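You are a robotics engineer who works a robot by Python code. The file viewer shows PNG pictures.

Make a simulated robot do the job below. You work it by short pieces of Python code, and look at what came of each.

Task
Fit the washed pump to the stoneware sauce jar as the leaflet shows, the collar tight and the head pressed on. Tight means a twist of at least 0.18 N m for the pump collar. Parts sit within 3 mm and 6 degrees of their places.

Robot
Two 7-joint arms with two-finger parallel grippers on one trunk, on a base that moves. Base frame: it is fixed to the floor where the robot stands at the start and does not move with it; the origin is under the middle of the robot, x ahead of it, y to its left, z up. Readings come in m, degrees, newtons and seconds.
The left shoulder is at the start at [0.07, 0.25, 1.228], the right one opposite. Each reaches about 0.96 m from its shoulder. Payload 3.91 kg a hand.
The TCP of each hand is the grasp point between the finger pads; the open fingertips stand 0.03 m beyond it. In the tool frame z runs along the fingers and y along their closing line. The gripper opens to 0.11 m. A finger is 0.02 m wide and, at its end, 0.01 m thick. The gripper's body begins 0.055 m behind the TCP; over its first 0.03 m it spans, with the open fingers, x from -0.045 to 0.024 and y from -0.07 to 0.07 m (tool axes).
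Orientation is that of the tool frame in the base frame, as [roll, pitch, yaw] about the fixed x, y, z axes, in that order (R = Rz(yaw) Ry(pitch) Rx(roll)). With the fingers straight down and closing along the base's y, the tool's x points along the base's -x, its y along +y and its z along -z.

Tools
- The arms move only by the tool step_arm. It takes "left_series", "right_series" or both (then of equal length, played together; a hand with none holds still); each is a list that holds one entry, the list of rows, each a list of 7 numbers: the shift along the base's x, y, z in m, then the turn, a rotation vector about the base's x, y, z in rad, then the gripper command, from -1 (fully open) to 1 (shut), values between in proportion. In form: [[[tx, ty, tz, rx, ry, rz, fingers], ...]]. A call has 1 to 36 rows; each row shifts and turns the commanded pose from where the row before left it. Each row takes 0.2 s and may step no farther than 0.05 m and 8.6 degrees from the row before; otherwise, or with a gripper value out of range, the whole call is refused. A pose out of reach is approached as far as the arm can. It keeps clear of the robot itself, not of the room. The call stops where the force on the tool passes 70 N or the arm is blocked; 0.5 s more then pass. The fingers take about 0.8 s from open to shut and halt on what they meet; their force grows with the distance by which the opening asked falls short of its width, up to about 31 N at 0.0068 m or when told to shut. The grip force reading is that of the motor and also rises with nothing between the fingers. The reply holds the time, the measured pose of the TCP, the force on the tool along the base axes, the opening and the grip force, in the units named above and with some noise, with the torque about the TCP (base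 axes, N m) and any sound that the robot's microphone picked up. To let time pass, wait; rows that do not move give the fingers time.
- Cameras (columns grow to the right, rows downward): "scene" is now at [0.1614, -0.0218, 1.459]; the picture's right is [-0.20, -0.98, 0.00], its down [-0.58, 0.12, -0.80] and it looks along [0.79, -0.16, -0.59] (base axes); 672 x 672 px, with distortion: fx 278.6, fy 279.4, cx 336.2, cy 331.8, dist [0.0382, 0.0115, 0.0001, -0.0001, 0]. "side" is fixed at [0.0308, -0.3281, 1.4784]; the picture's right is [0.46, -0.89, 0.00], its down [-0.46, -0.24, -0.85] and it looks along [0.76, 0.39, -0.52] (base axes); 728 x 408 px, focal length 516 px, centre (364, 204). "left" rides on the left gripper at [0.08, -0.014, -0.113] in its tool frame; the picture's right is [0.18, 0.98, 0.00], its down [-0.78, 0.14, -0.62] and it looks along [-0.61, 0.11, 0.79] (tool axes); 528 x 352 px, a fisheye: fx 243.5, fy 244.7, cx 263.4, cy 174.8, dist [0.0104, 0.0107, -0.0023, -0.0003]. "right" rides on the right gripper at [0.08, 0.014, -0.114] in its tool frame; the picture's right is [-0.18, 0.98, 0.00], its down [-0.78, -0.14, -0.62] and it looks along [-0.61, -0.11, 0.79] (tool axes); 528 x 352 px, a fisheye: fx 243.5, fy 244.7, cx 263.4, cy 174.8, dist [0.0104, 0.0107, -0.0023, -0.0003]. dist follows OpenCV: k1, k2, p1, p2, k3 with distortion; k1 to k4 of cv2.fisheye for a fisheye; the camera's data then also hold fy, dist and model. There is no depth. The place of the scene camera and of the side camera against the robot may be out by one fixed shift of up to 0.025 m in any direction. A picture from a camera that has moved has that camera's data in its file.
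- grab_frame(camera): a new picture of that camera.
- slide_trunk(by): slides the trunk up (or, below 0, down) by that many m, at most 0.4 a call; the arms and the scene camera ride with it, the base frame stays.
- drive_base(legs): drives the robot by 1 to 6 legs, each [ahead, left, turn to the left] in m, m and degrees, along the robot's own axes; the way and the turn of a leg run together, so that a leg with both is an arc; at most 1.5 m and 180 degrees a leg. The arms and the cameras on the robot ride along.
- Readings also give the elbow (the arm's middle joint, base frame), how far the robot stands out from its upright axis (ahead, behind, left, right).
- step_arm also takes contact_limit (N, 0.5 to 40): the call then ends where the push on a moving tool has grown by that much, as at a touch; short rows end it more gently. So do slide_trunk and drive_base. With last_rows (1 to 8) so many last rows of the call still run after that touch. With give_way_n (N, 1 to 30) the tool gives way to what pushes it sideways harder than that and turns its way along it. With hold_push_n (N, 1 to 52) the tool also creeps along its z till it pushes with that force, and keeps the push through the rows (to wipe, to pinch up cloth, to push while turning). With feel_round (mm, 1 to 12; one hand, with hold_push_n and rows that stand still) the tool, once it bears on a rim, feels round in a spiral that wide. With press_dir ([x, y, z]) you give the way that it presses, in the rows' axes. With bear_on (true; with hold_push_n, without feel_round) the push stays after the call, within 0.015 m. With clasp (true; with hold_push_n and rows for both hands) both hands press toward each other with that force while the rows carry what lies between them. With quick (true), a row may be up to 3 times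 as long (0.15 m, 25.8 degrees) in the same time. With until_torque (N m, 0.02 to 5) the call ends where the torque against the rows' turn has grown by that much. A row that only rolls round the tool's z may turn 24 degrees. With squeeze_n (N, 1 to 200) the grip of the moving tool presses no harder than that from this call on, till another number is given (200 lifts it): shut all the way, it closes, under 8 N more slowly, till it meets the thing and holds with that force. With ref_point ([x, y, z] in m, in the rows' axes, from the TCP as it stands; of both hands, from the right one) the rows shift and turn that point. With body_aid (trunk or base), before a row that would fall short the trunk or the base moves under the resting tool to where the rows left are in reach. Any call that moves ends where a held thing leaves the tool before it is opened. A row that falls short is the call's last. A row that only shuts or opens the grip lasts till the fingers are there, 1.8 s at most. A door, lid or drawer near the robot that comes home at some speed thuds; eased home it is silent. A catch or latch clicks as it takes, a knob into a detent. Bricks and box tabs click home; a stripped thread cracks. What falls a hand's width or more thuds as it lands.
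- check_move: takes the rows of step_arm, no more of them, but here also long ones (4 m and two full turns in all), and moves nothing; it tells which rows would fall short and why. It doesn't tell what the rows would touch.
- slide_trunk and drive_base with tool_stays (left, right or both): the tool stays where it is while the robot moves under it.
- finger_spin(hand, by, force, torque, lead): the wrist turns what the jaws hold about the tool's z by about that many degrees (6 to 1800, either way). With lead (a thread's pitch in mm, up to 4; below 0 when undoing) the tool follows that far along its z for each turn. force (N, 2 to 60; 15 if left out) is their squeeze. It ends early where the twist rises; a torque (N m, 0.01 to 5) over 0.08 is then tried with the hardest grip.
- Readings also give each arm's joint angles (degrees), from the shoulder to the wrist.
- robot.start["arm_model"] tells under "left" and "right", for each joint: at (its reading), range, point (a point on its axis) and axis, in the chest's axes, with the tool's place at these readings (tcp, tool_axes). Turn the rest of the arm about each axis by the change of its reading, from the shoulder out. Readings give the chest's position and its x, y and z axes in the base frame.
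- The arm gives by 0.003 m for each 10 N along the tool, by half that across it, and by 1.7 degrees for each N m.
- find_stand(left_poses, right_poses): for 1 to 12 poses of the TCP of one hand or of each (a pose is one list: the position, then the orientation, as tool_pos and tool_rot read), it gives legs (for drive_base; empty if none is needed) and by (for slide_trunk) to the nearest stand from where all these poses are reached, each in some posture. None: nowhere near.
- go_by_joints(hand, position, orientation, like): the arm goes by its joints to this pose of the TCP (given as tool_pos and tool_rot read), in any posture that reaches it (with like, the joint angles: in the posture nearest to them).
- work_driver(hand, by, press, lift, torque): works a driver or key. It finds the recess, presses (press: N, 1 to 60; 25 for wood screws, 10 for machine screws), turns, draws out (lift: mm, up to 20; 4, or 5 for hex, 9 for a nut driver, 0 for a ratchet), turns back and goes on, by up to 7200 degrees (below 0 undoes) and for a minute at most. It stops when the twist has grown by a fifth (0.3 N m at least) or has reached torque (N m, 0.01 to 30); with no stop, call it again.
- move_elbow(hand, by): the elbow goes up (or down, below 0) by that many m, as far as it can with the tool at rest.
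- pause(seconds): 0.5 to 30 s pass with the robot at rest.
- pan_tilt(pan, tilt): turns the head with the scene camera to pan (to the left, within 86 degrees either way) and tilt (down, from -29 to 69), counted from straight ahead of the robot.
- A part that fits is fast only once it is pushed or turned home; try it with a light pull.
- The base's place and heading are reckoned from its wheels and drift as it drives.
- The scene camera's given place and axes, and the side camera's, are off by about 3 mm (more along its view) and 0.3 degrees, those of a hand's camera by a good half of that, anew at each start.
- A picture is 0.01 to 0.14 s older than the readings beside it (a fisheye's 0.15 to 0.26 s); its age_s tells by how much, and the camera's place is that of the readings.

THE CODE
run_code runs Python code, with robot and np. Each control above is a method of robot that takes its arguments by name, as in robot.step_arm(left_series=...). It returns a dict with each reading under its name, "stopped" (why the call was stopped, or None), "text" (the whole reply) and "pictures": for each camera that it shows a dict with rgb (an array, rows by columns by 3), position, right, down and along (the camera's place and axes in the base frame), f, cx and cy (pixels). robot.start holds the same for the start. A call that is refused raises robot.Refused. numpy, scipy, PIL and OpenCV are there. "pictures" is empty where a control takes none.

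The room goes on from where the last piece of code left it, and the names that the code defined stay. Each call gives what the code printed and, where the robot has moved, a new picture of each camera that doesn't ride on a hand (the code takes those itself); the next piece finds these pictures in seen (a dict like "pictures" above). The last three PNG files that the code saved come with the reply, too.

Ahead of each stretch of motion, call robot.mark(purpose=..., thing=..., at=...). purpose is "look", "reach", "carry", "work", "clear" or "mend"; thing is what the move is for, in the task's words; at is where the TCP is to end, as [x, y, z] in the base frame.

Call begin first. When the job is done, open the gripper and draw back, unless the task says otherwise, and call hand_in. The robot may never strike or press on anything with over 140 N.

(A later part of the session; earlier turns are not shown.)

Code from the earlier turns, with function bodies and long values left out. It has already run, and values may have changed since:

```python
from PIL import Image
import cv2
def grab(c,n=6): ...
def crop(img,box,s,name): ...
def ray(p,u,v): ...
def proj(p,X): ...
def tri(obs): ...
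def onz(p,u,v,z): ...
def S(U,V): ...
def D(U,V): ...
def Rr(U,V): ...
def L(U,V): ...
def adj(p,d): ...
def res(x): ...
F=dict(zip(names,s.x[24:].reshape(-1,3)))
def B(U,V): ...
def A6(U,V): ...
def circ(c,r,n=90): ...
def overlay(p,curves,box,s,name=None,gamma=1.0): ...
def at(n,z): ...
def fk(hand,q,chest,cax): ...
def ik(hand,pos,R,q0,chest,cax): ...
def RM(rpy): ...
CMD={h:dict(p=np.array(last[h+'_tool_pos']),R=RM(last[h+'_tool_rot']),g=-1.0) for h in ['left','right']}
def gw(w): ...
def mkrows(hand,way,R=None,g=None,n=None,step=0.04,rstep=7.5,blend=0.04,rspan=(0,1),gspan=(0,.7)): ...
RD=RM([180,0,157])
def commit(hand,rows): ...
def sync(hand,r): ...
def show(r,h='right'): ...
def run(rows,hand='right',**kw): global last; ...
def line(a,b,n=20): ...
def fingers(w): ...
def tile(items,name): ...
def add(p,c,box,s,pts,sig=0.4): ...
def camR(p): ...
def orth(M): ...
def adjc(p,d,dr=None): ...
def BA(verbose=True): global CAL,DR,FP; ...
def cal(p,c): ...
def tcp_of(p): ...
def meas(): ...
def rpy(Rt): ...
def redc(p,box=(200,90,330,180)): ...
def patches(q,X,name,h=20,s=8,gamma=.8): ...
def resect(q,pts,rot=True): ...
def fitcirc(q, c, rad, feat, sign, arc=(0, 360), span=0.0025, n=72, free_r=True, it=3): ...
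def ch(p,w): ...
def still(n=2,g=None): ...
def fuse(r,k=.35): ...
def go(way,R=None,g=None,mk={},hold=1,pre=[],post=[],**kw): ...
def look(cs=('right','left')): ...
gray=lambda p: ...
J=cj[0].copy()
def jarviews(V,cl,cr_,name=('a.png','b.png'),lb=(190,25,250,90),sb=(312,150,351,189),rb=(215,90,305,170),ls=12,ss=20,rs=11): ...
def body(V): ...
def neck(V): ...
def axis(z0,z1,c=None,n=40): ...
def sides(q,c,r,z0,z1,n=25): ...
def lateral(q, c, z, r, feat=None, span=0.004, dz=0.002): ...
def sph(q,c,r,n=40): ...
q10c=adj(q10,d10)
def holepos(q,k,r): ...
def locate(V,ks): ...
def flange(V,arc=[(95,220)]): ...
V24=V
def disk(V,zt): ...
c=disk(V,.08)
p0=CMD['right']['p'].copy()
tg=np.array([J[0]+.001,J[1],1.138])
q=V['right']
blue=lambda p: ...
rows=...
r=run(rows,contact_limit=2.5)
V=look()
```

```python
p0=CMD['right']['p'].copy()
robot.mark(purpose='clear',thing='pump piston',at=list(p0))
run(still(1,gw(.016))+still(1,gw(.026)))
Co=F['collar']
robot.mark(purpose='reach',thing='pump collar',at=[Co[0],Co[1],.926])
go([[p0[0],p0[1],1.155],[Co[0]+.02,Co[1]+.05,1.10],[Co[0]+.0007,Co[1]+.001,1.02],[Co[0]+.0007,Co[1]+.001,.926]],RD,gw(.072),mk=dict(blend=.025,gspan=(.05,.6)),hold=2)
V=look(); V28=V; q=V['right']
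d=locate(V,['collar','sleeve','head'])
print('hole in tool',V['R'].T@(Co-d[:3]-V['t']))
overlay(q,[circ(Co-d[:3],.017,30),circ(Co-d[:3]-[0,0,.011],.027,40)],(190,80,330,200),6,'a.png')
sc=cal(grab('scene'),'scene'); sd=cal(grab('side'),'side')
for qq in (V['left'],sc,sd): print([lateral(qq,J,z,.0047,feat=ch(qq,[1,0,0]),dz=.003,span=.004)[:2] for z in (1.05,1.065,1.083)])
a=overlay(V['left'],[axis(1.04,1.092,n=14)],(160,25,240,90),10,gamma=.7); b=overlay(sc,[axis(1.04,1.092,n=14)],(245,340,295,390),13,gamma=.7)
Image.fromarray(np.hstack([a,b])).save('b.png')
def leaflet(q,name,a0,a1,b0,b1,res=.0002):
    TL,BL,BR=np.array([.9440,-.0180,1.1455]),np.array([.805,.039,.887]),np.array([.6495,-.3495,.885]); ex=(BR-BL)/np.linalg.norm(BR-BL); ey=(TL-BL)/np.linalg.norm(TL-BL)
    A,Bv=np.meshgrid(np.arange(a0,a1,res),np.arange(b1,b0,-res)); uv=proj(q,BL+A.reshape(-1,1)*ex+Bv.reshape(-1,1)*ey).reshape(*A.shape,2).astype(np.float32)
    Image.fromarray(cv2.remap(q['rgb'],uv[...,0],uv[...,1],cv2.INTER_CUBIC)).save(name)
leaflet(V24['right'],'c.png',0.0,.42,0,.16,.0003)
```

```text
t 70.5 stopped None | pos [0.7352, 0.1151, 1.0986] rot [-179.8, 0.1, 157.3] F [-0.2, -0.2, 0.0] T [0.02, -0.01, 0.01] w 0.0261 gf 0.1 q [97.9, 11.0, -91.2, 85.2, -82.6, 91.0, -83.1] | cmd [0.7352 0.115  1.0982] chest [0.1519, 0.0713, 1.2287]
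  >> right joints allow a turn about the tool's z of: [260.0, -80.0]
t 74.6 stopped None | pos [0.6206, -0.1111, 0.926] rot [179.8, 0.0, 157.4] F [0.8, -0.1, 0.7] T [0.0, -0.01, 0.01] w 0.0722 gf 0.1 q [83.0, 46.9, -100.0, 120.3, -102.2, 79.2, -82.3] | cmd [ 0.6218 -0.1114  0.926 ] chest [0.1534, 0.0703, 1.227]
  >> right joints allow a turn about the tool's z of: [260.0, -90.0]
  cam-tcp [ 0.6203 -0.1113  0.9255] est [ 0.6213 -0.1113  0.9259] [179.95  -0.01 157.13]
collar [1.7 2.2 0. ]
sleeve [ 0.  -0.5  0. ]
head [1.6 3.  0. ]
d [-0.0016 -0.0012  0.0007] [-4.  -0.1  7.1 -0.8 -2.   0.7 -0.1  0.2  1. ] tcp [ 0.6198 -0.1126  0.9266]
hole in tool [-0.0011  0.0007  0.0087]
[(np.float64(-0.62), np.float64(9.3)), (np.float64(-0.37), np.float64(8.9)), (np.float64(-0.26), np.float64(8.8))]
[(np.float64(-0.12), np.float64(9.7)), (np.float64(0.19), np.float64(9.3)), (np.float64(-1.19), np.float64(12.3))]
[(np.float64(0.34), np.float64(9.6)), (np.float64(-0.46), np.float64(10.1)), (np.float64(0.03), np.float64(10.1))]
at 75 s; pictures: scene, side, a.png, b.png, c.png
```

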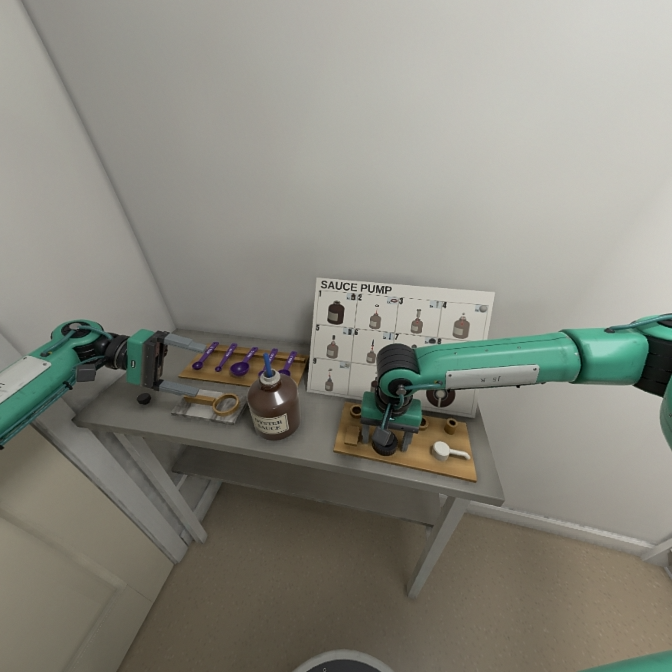

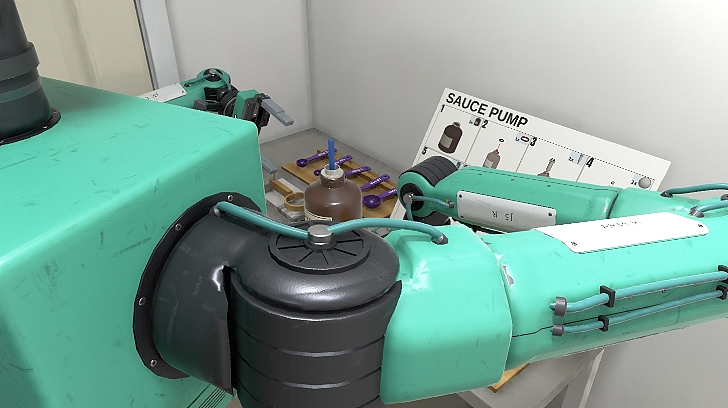

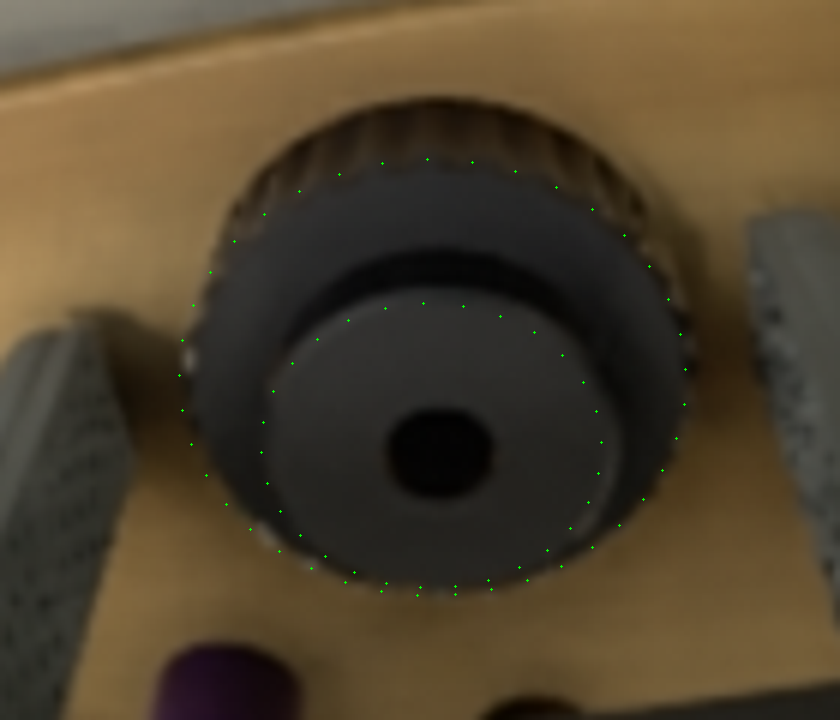

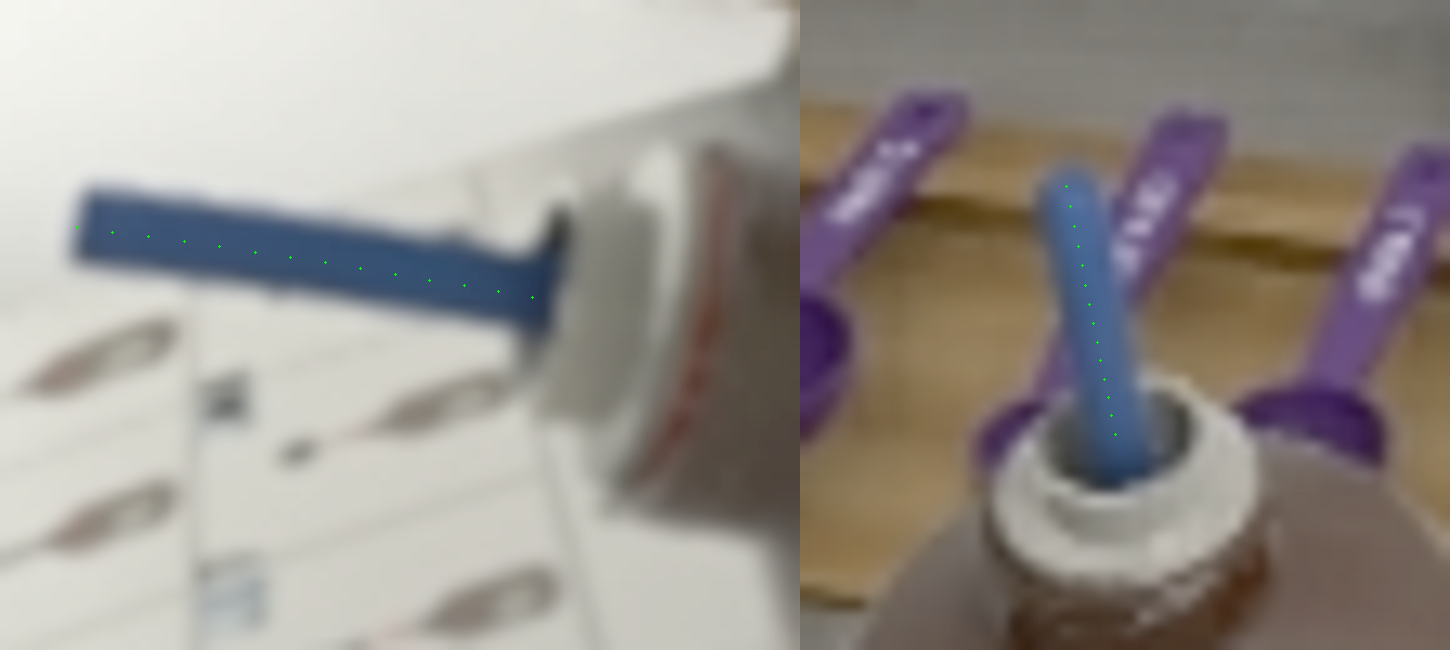

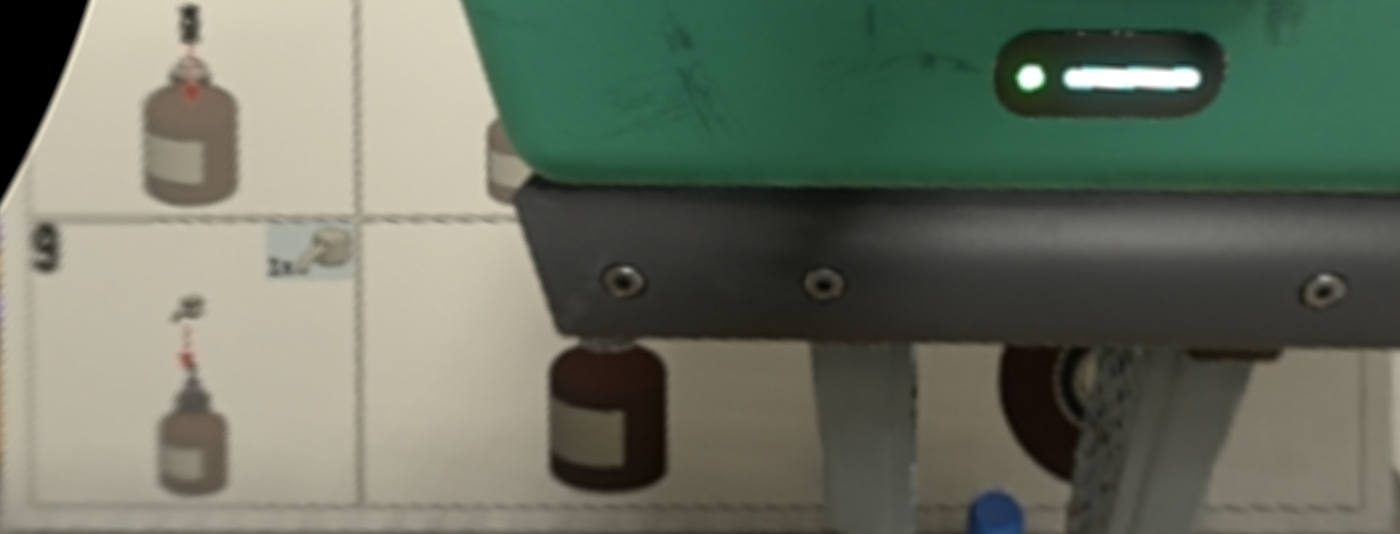

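```python
r=run([[.0016,.0011,.0005,0,0,0,gw(.066)],[0,0,0,0,0,0,gw(.060)]]+still(3,1.0),squeeze_n=28); fuse(r)
V=look(); V29=V; q=V['right']
d=locate(V,['collar','head'])
def hole(V,zt=.0088):
    q=V['right']; c=fitcirc(q,V['t']+V['R']@[0,0,zt],.0054,gray(q),1,span=.002); print('hole',c,V['R'].T@(c[0]-V['t'])); return c
c=hole(V)
c2=fitcirc(q,V['t']+V['R']@[0,0,.0388],.0268,ch(q,[1,0,0]),1,arc=[(105,205)],span=.002,free_r=False); print(c2,V['R'].T@(c2[0]-V['t']))
overlay(q,[circ(c[0],c[1],20),circ(c2[0],c2[1],40)],(190,80,330,200),6,'a.png',gamma=.7)
leaflet(q10c,'c.png',0.0,.42,0,.16,.0003)
```

```text
t 76.0 stopped None | pos [0.622, -0.1102, 0.9274] rot [180.0, -0.3, 157.2] F [0.2, 0.2, 0.2] T [0.02, 0.02, 0.03] w 0.0543 gf 30.9 q [83.0, 46.5, -99.9, 119.8, -101.7, 79.4, -82.5] | cmd [ 0.6229 -0.1102  0.9264] chest [0.1534, 0.0703, 1.227]
  >> right joints allow a turn about the tool's z of: [260.0, -90.0]
  cam-tcp [ 0.6222 -0.1098  0.9265] est [ 0.6226 -0.1101  0.9266] [179.97  -0.12 157.18]
collar [1.7 2.1 0. ]
head [1.  1.3 0. ]
d [-0.001  -0.0026 -0.0012] [-0.1 -0.4  0.1  0.5 -0.1  0.   0.1] tcp [ 0.6216 -0.1127  0.9254]
hole (array([ 0.6229, -0.1103,  0.9178]), np.float64(0.00551), 7e-05) [-0.0003 -0.0001  0.0088]
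(array([ 0.6227, -0.1105,  0.8878]), np.float64(0.0268), 9e-05) [-0.0003 -0.0003  0.0388]
at 76 s; pictures: scene, side, a.png, c.png
```

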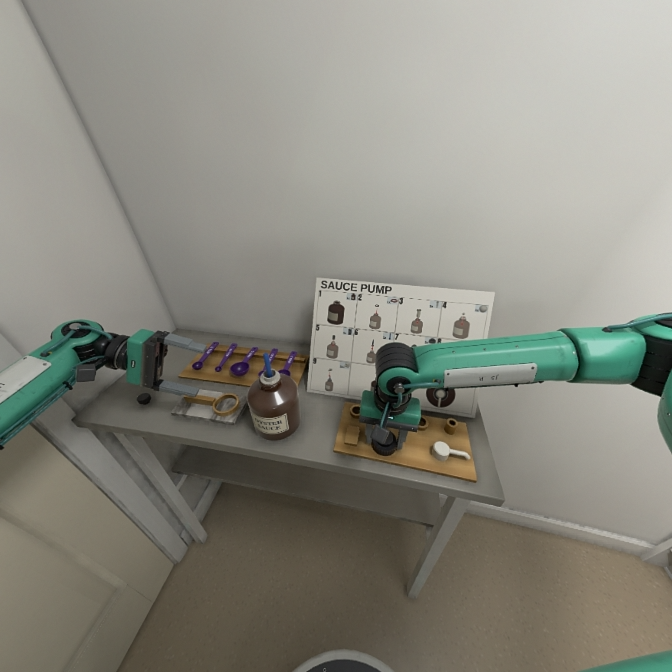

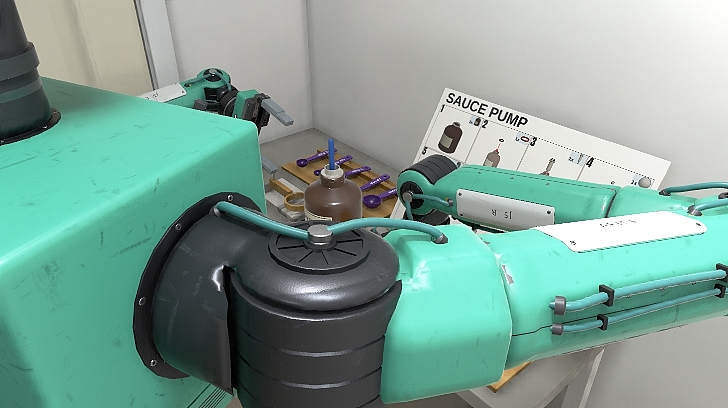

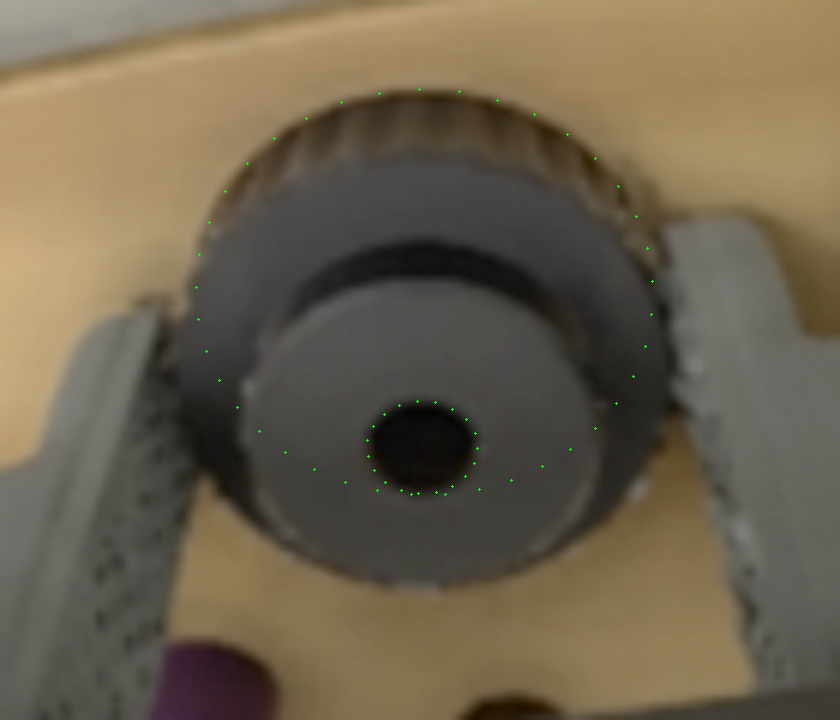

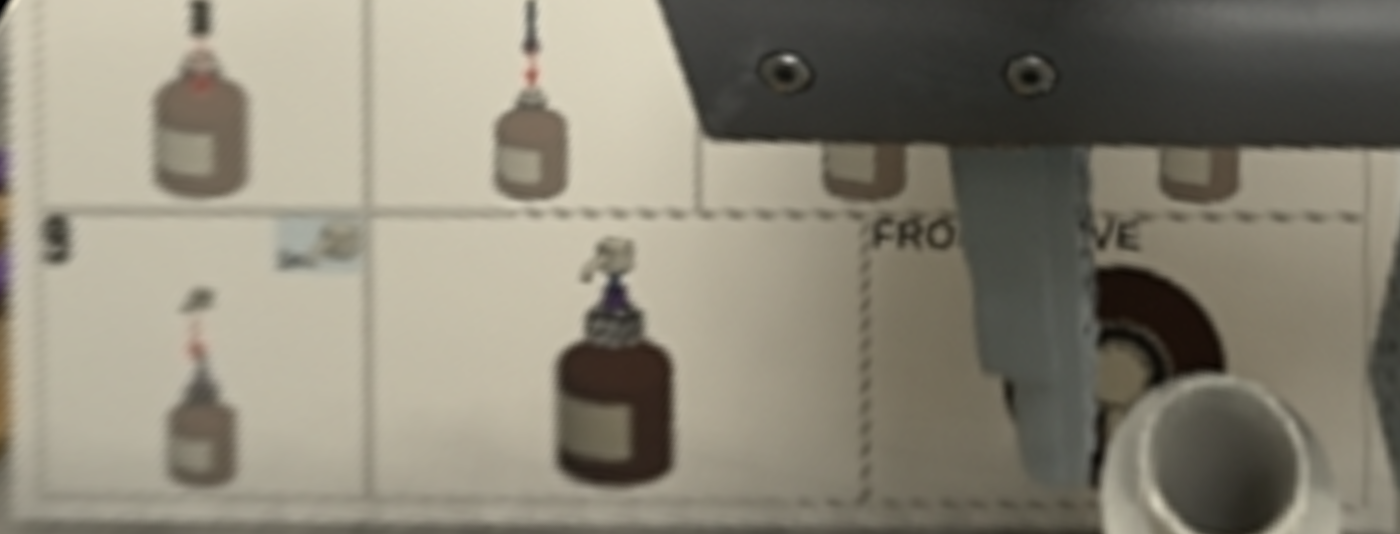

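```python
p0=CMD['right']['p'].copy(); RC=RM([180,0,225]); tg=np.array([J[0]+.0004,J[1]-.0003,1.110])
robot.mark(purpose='carry',thing='pump collar',at=[J[0],J[1],1.055])
go([[p0[0],p0[1],1.02],[p0[0]+.05,p0[1]+.10,1.16],[tg[0],tg[1],1.16],tg],RC,mk=dict(blend=.035,rspan=(.15,.85)),hold=2)
V=look(); V30=V; q=V['right']
hole(V)
zc=V['t'][2]
cv=lambda c:[circ([c[0],c[1],zc-.0388],.027,50),circ([c[0],c[1],zc-.0088],.0178,40),axis(1.04,1.092,n=14)]
jarviews(V,cv(J),[circ([J[0],J[1],1.092],.0047,20)],lb=(145,15,235,90),sb=(305,118,355,182),rb=(200,70,320,190),ls=9,rs=7,ss=12)
print([lateral(V['left'],J,z,.0047,feat=ch(V['left'],[1,0,0]),dz=.003,span=.004)[:2] for z in (1.05,1.06)])
```

```text
t 80.4 stopped None | pos [0.7369, 0.1174, 1.1103] rot [-179.9, -0.1, -135.0] F [0.1, 0.0, -0.2] T [0.01, -0.01, 0.0] w 0.0543 gf 30.9 q [97.0, 10.8, -88.2, 84.6, -83.7, 93.6, -150.8] | cmd [0.7351 0.1157 1.11  ] chest [0.1521, 0.071, 1.227]
  >> right joints allow a turn about the tool's z of: [330.0, -20.0]
  cam-tcp [0.7359 0.1166 1.11  ] est [0.7356 0.1161 1.1101] [-179.97   -0.03 -134.99]
hole (array([0.736 , 0.1166, 1.1013]), np.float64(0.00592), 0.00036) [-0.0006  0.      0.0088]
[(np.float64(-0.64), np.float64(9.2)), (np.float64(-0.45), np.float64(8.6))]
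at 80 s; pictures: scene, side, b.png, a.png
```

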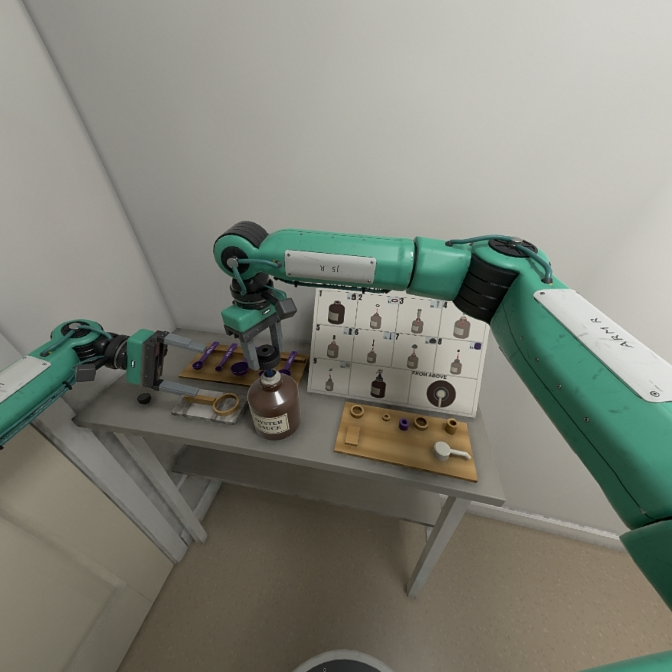

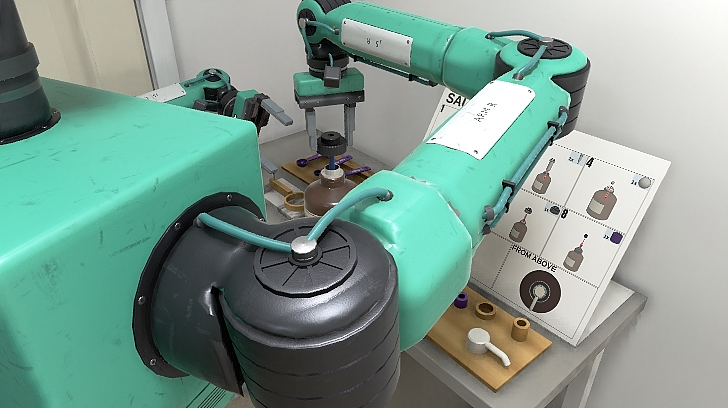

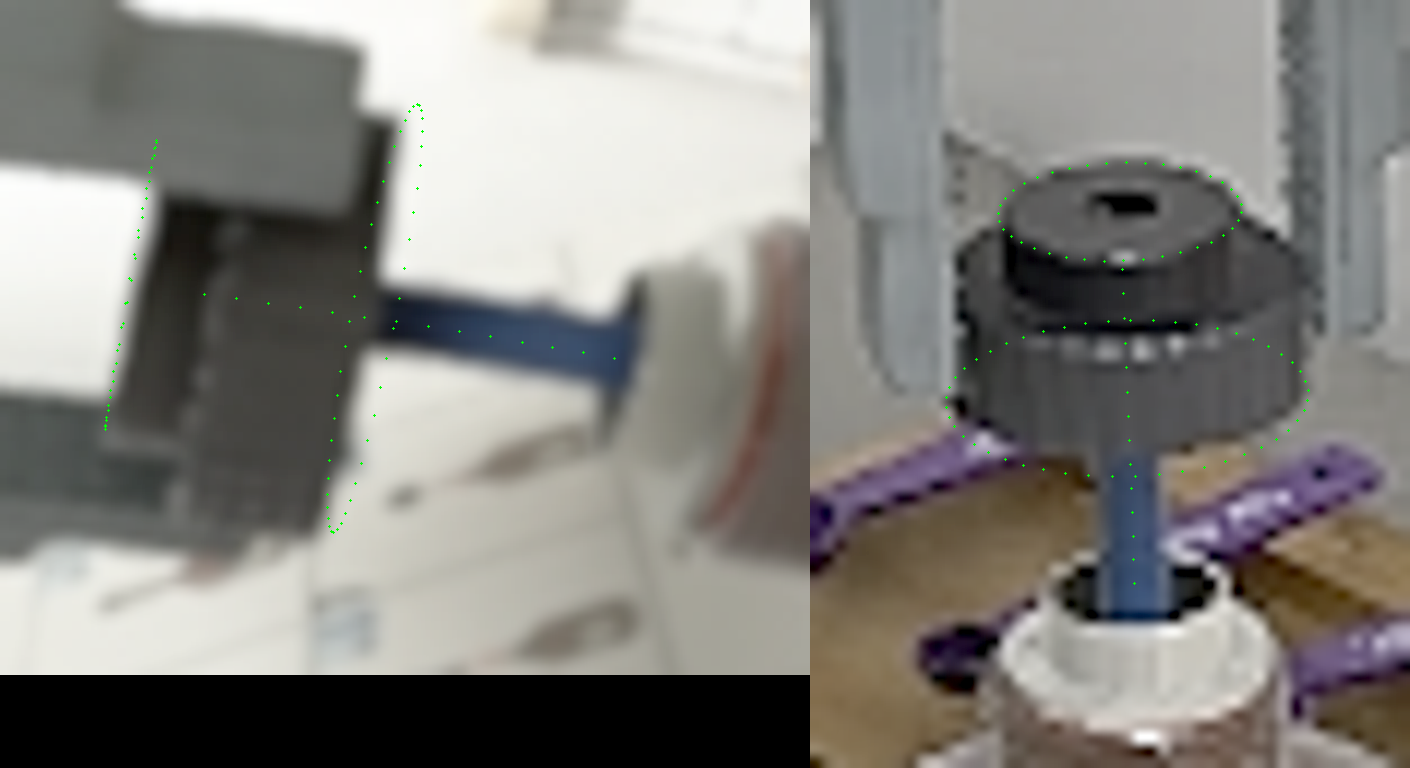

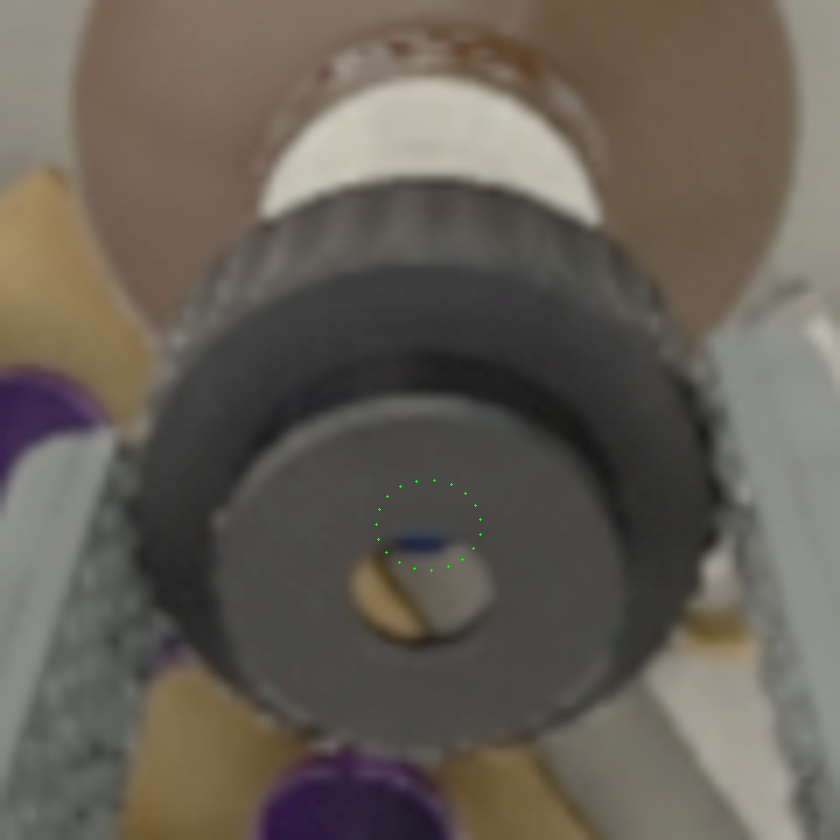

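```python
V['scene']=cal(grab('scene'),'scene')
flange(V,[(160,290)])
print('boss',(lambda c:(c,V['R'].T@(c[0]-V['t'])))(fitcirc(q,V['t']+V['R']@[0,0,.0088],.0176,gray(q),-1,arc=[(140,310)],span=.002)))
for k in ('left','scene','side'):
    qq=V[k]; print(k,'collar',[lateral(qq,J,z,.027,dz=.0007,span=.004) for z in (1.076,1.078)],'boss',lateral(qq,J,1.098,.0178,dz=.001,span=.004)[:2],'stem',[lateral(qq,J,z,.0047,feat=ch(qq,[1,0,-.5]),dz=.002,span=.004)[:2] for z in (1.042,1.047)])
overlay(V['scene'],[circ([J[0],J[1],zc-.036],.027,50),circ([J[0],J[1],zc-.0088],.0178,40),circ([J[0],J[1],zc-.0088],.0055,12),circ([J[0],J[1],1.028],.0206,40)],(245,338,295,392),16,'a.png',gamma=.7);
```

```text
flange (array([0.7336, 0.1145, 1.028 ]), np.float64(0.02033), 0.00011) in tool [0.0025 0.0002 0.0821]
boss ((array([0.7349, 0.115 , 1.1013]), np.float64(0.01718), 0.0001), array([ 0.0013, -0.0003,  0.0088]))
left collar [(np.float64(1.99), np.float64(54.2), array([ 1., -0.])), (np.float64(1.74), np.float64(54.3), array([ 1., -0.]))] boss (np.float64(3.33), np.float64(34.3)) stem [(np.float64(-0.44), np.float64(8.9)), (np.float64(-0.51), np.float64(8.8))]
scene collar [(np.float64(0.19), np.float64(53.2), array([-0.13,  0.99])), (np.float64(-0.01), np.float64(53.1), array([-0.13,  0.99]))] boss (np.float64(-0.83), np.float64(35.1)) stem [(np.float64(-0.08), np.float64(6.9)), (np.float64(-1.06), np.float64(9.8))]
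side collar [(np.float64(-0.57), np.float64(52.1), array([-0.52,  0.85])), (np.float64(-0.95), np.float64(52.7), array([-0.52,  0.85]))] boss (np.float64(-0.55), np.float64(39.9)) stem [(np.float64(0.27), np.float64(9.9)), (np.float64(-0.07), np.float64(9.1))]
at 80 s; pictures: a.png
```

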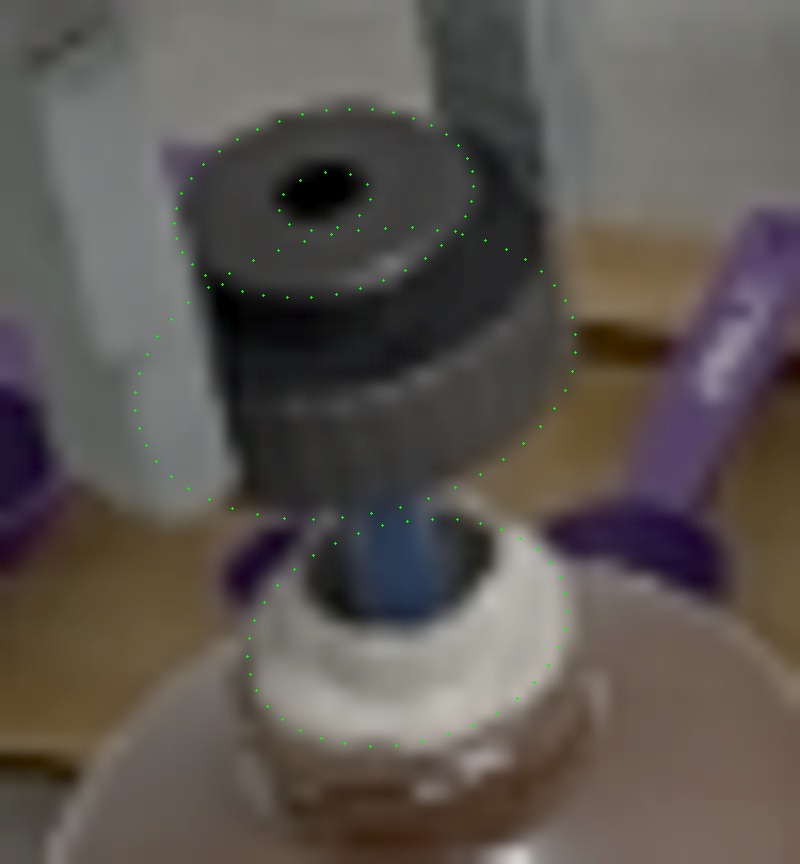

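```python
r=run([[-.0012,-.0005,-.0015,0,0,0,1],[-.0007,-.0002,-.0015,0,0,0,1]]+still(2)); fuse(r)
def collarcheck(name='a.png'):
    V=look(); q=V['right']; V['scene']=cal(grab('scene'),'scene'); V['side']=cal(grab('side'),'side'); zc=V['t'][2]
    for k in ('left','side'):
        qq=V[k]; print(k,'collar',[lateral(qq,J,zc-z,.027,dz=.0007,span=.004)[:2] for z in (.034,.032)],'stem',[lateral(qq,J,z,.0047,feat=ch(qq,[1,0,-.5]),dz=.002,span=.004)[:2] for z in (1.042,1.047)])
    return V
V=collarcheck(); V31=V; flange(V,[(160,290)]); zc=V['t'][2]
a=overlay(V['scene'],[circ([J[0],J[1],zc-.0088],.0178,40),circ([J[0],J[1],zc-.0088],.0055,12)],(245,338,295,392),13,gamma=.7)
b=overlay(V['right'],[],(233,125,287,179),13,gamma=.6); Image.fromarray(np.hstack([a,b])).save('a.png')
```

```text
t 81.2 stopped None | pos [0.7357, 0.1146, 1.107] rot [-179.9, -0.1, -135.0] F [-0.4, 0.6, 0.0] T [-0.02, 0.0, -0.03] w 0.0543 gf 31.6 q [96.8, 11.2, -88.3, 85.3, -83.9, 93.5, -150.6] | cmd [0.7337 0.1154 1.1071] chest [0.1521, 0.071, 1.227]
  >> right joints allow a turn about the tool's z of: [330.0, -20.0]
  cam-tcp [0.734  0.1162 1.1092] est [0.7341 0.1154 1.1074] [-179.96   -0.04 -134.98]
left collar [(np.float64(-0.33), np.float64(53.2)), (np.float64(-0.51), np.float64(53.9))] stem [(np.float64(-0.44), np.float64(8.9)), (np.float64(-0.5), np.float64(8.8))]
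side collar [(np.float64(-1.96), np.float64(51.8)), (np.float64(-1.57), np.float64(51.4))] stem [(np.float64(0.34), np.float64(10.0)), (np.float64(0.03), np.float64(9.2))]
flange (array([0.7342, 0.1159, 1.028 ]), np.float64(0.0203), 8e-05) in tool [-0.0005  0.0003  0.0794]
at 81 s; pictures: scene, side, a.png
```

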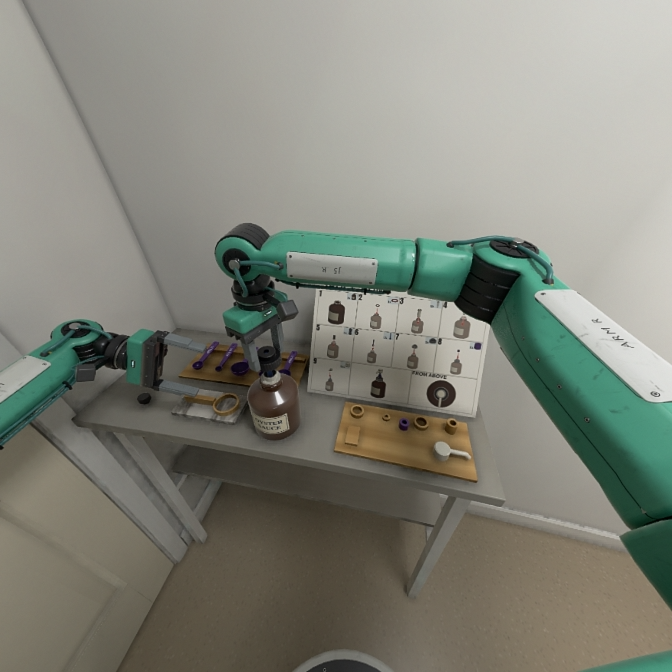

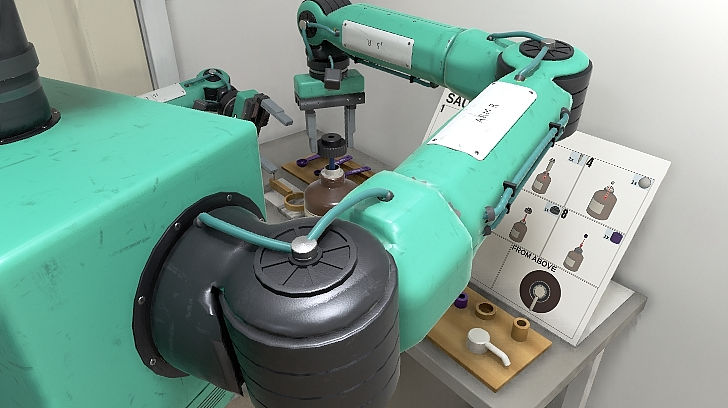

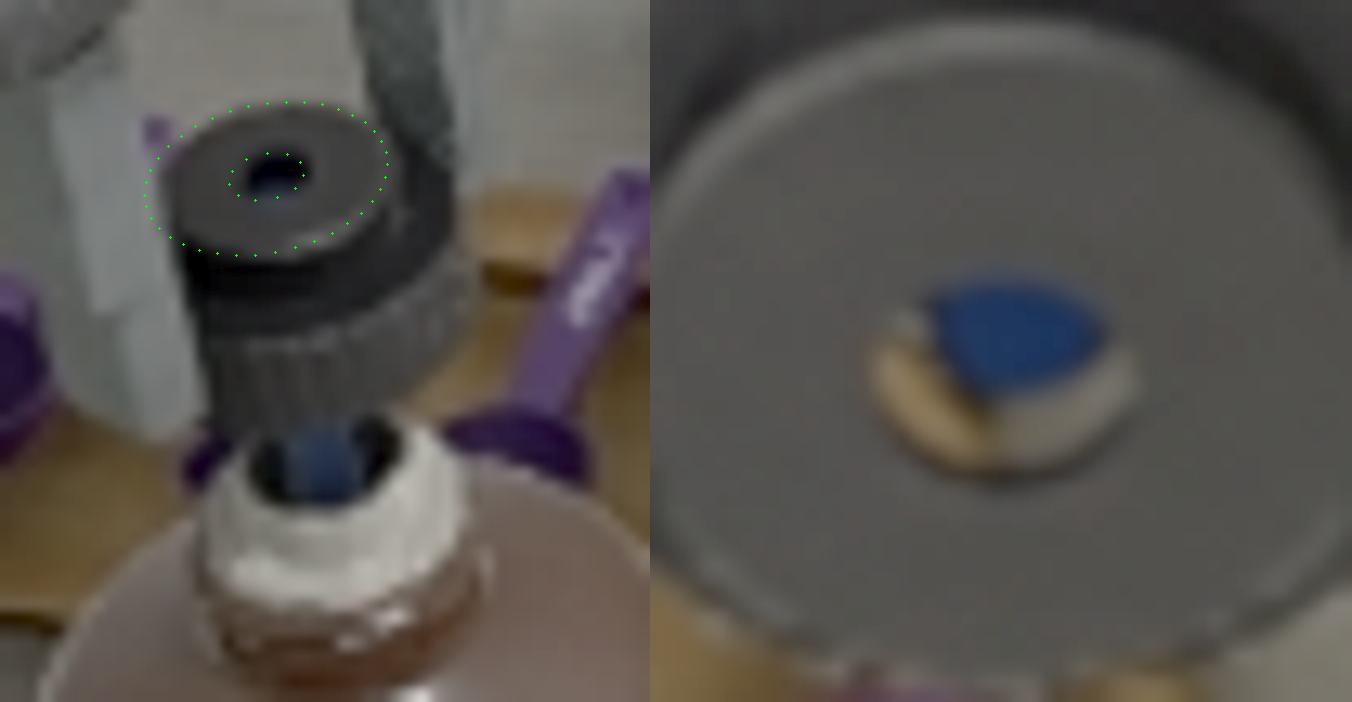

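```python
rows=[[0,.0008,-.0004,0,0,0,1],[0,.0004,-.0008,0,0,0,1]]+[[0,0,-.0012,0,0,0,1]]*5+[[0,0,-.004,0,0,0,1]]*7+[[0,0,-.002,0,0,0,1]]+still(2)
r=run(rows,contact_limit=3.0); fuse(r)
V=collarcheck(); V32=V; zc=V['t'][2]
a=overlay(V['scene'],[circ([J[0],J[1],zc-.0088],.0178,40),circ([J[0],J[1],zc-.0088],.0055,12)],(245,343,295,397),13,gamma=.7)
b=overlay(V['right'],[],(200,80,317,197),6,gamma=.6); Image.fromarray(np.hstack([a,b])).save('a.png')
overlay(V['left'],[circ([J[0],J[1],zc-.036],.027,50),axis(1.04,1.092,n=14)],(160,15,250,90),9,'b.png',gamma=.7);
```

```text
t 84.8 stopped None | pos [0.735, 0.1137, 1.0693] rot [-179.9, -0.1, -135.0] F [-0.2, -0.5, 0.2] T [-0.01, 0.01, 0.02] w 0.0543 gf 31.4 q [94.0, 11.4, -90.1, 86.1, -86.4, 90.9, -150.2] | cmd [0.7341 0.1166 1.0702] chest [0.1521, 0.0709, 1.227]
  >> right joints allow a turn about the tool's z of: [350.0, -20.0]
  cam-tcp [0.7339 0.1152 1.071 ] est [0.7342 0.1159 1.0702] [-179.93   -0.04 -134.96]
left collar [(np.float64(-1.45), np.float64(55.9)), (np.float64(0.47), np.float64(52.0))] stem [(np.float64(-1.25), np.float64(11.2)), (np.float64(-0.24), np.float64(12.0))]
side collar [(np.float64(-0.77), np.float64(49.3)), (np.float64(-1.05), np.float64(49.7))] stem [(np.float64(2.09), np.float64(10.3)), (np.float64(-1.0), np.float64(9.3))]
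at 85 s; pictures: scene, side, a.png, b.png
```

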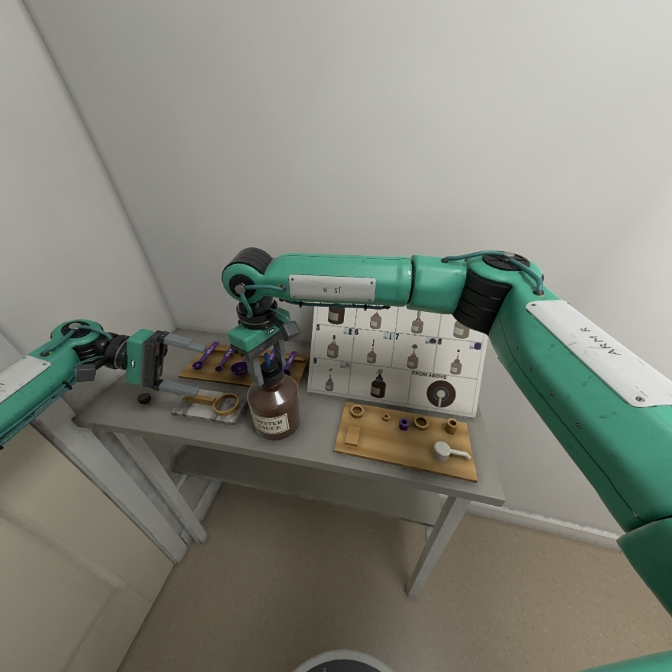

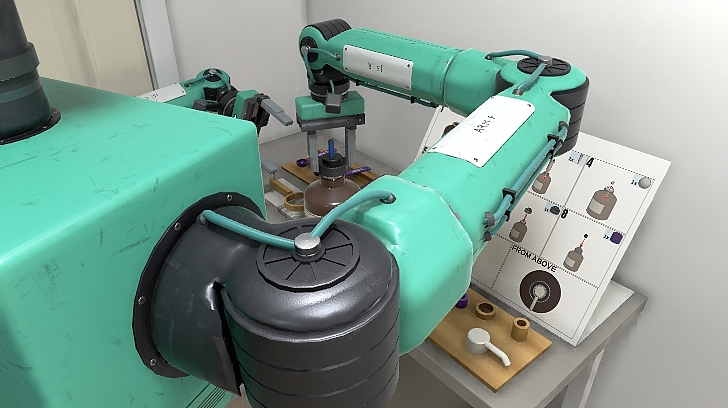

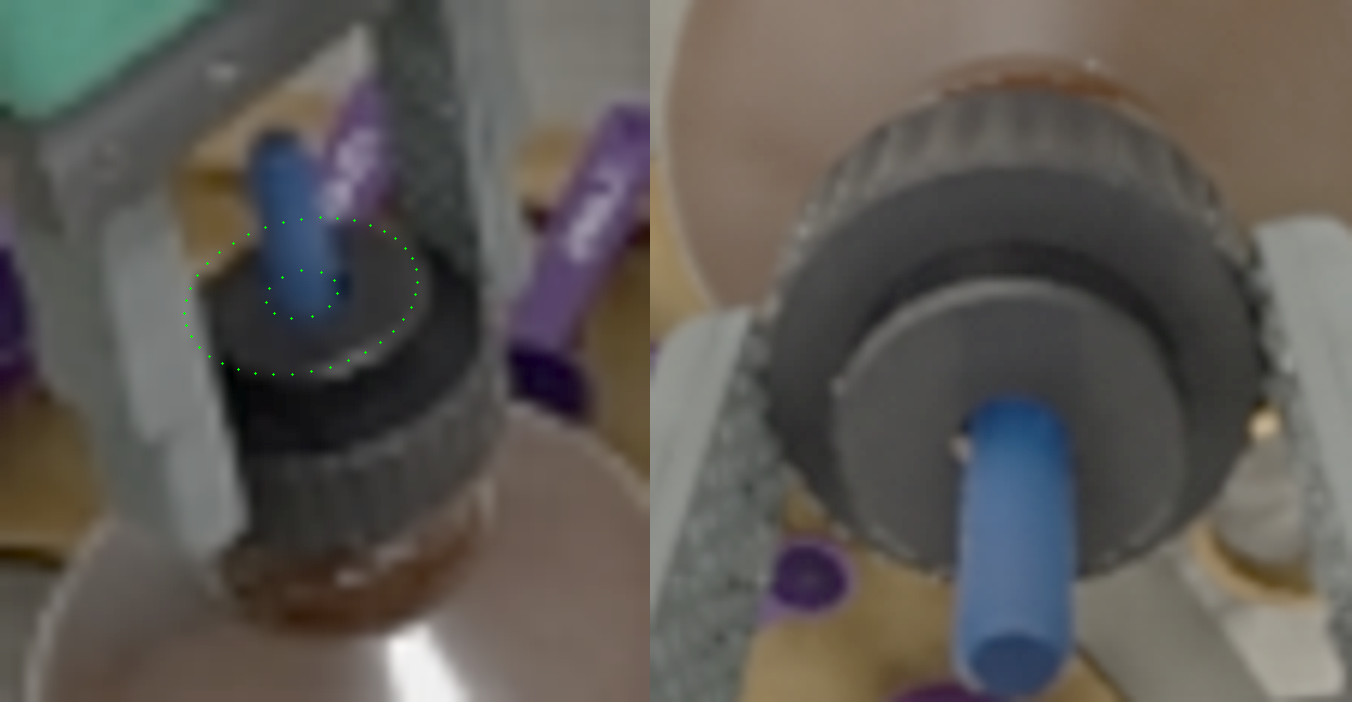

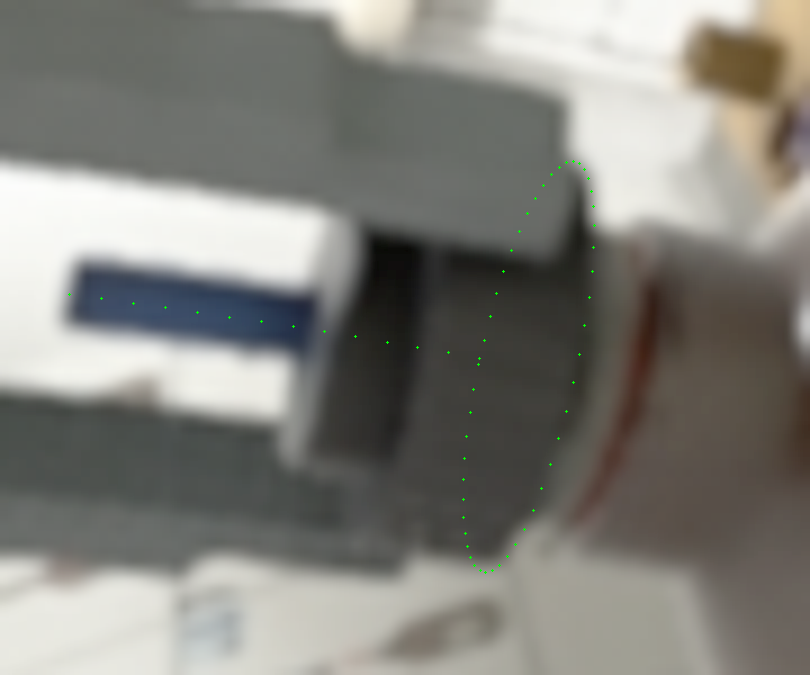

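```python
rows=[[0,.0006,-.0015,0,0,0,1],[0,.0004,-.002,0,0,0,1]]+[[0,0,-.002,0,0,0,1]]*3+[[0,0,-.001,0,0,0,1]]*12+still(1)
r=run(rows,contact_limit=4.0); fuse(r,.5)
def collarviews():
    V=look(); V['scene']=cal(grab('scene'),'scene'); V['side']=cal(grab('side'),'side'); zc=V['t'][2]
    a=overlay(V['scene'],[circ([J[0],J[1],zc-.0088],.0178,40)],(240,345,310,445),7,gamma=.7)
    b=overlay(V['right'],[],(160,10,360,210),4,gamma=.6)[50:750]; Image.fromarray(np.hstack([a,b])).save('a.png')
    overlay(V['left'],[circ([J[0],J[1],zc-.036],.027,50),axis(1.04,1.092,n=14)],(160,15,250,90),10,'b.png',gamma=.7); return V
V=collarviews(); V33=V
```

```text
t 86.7 stopped stopped in row 7 (right hand): the force on the tool changed by as much as was asked; the commanded pose now lies on the row's line, as far along as the tool got | pos [0.7339, 0.1183, 1.061] rot [-179.9, -0.1, -135.0] F [-0.4, 0.8, 0.2] T [-0.01, 0.02, 0.0] w 0.0543 gf 30.7 q [93.3, 11.0, -90.5, 85.9, -87.0, 90.3, -150.1] | cmd [0.7339 0.1183 1.061 ] chest [0.152, 0.071, 1.227]
  >> right joints allow a turn about the tool's z of: [320.0, -20.0]
  >> stopped in row 7 (right hand): the force on the tool changed by as much as was asked; the commanded pose now lies on the row's line, as far along as the tool got
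  cam-tcp [0.7346 0.1177 1.0618] est [0.7341 0.1182 1.0612] [-179.92   -0.11 -134.98]
at 87 s; pictures: scene, side, a.png, b.png
```

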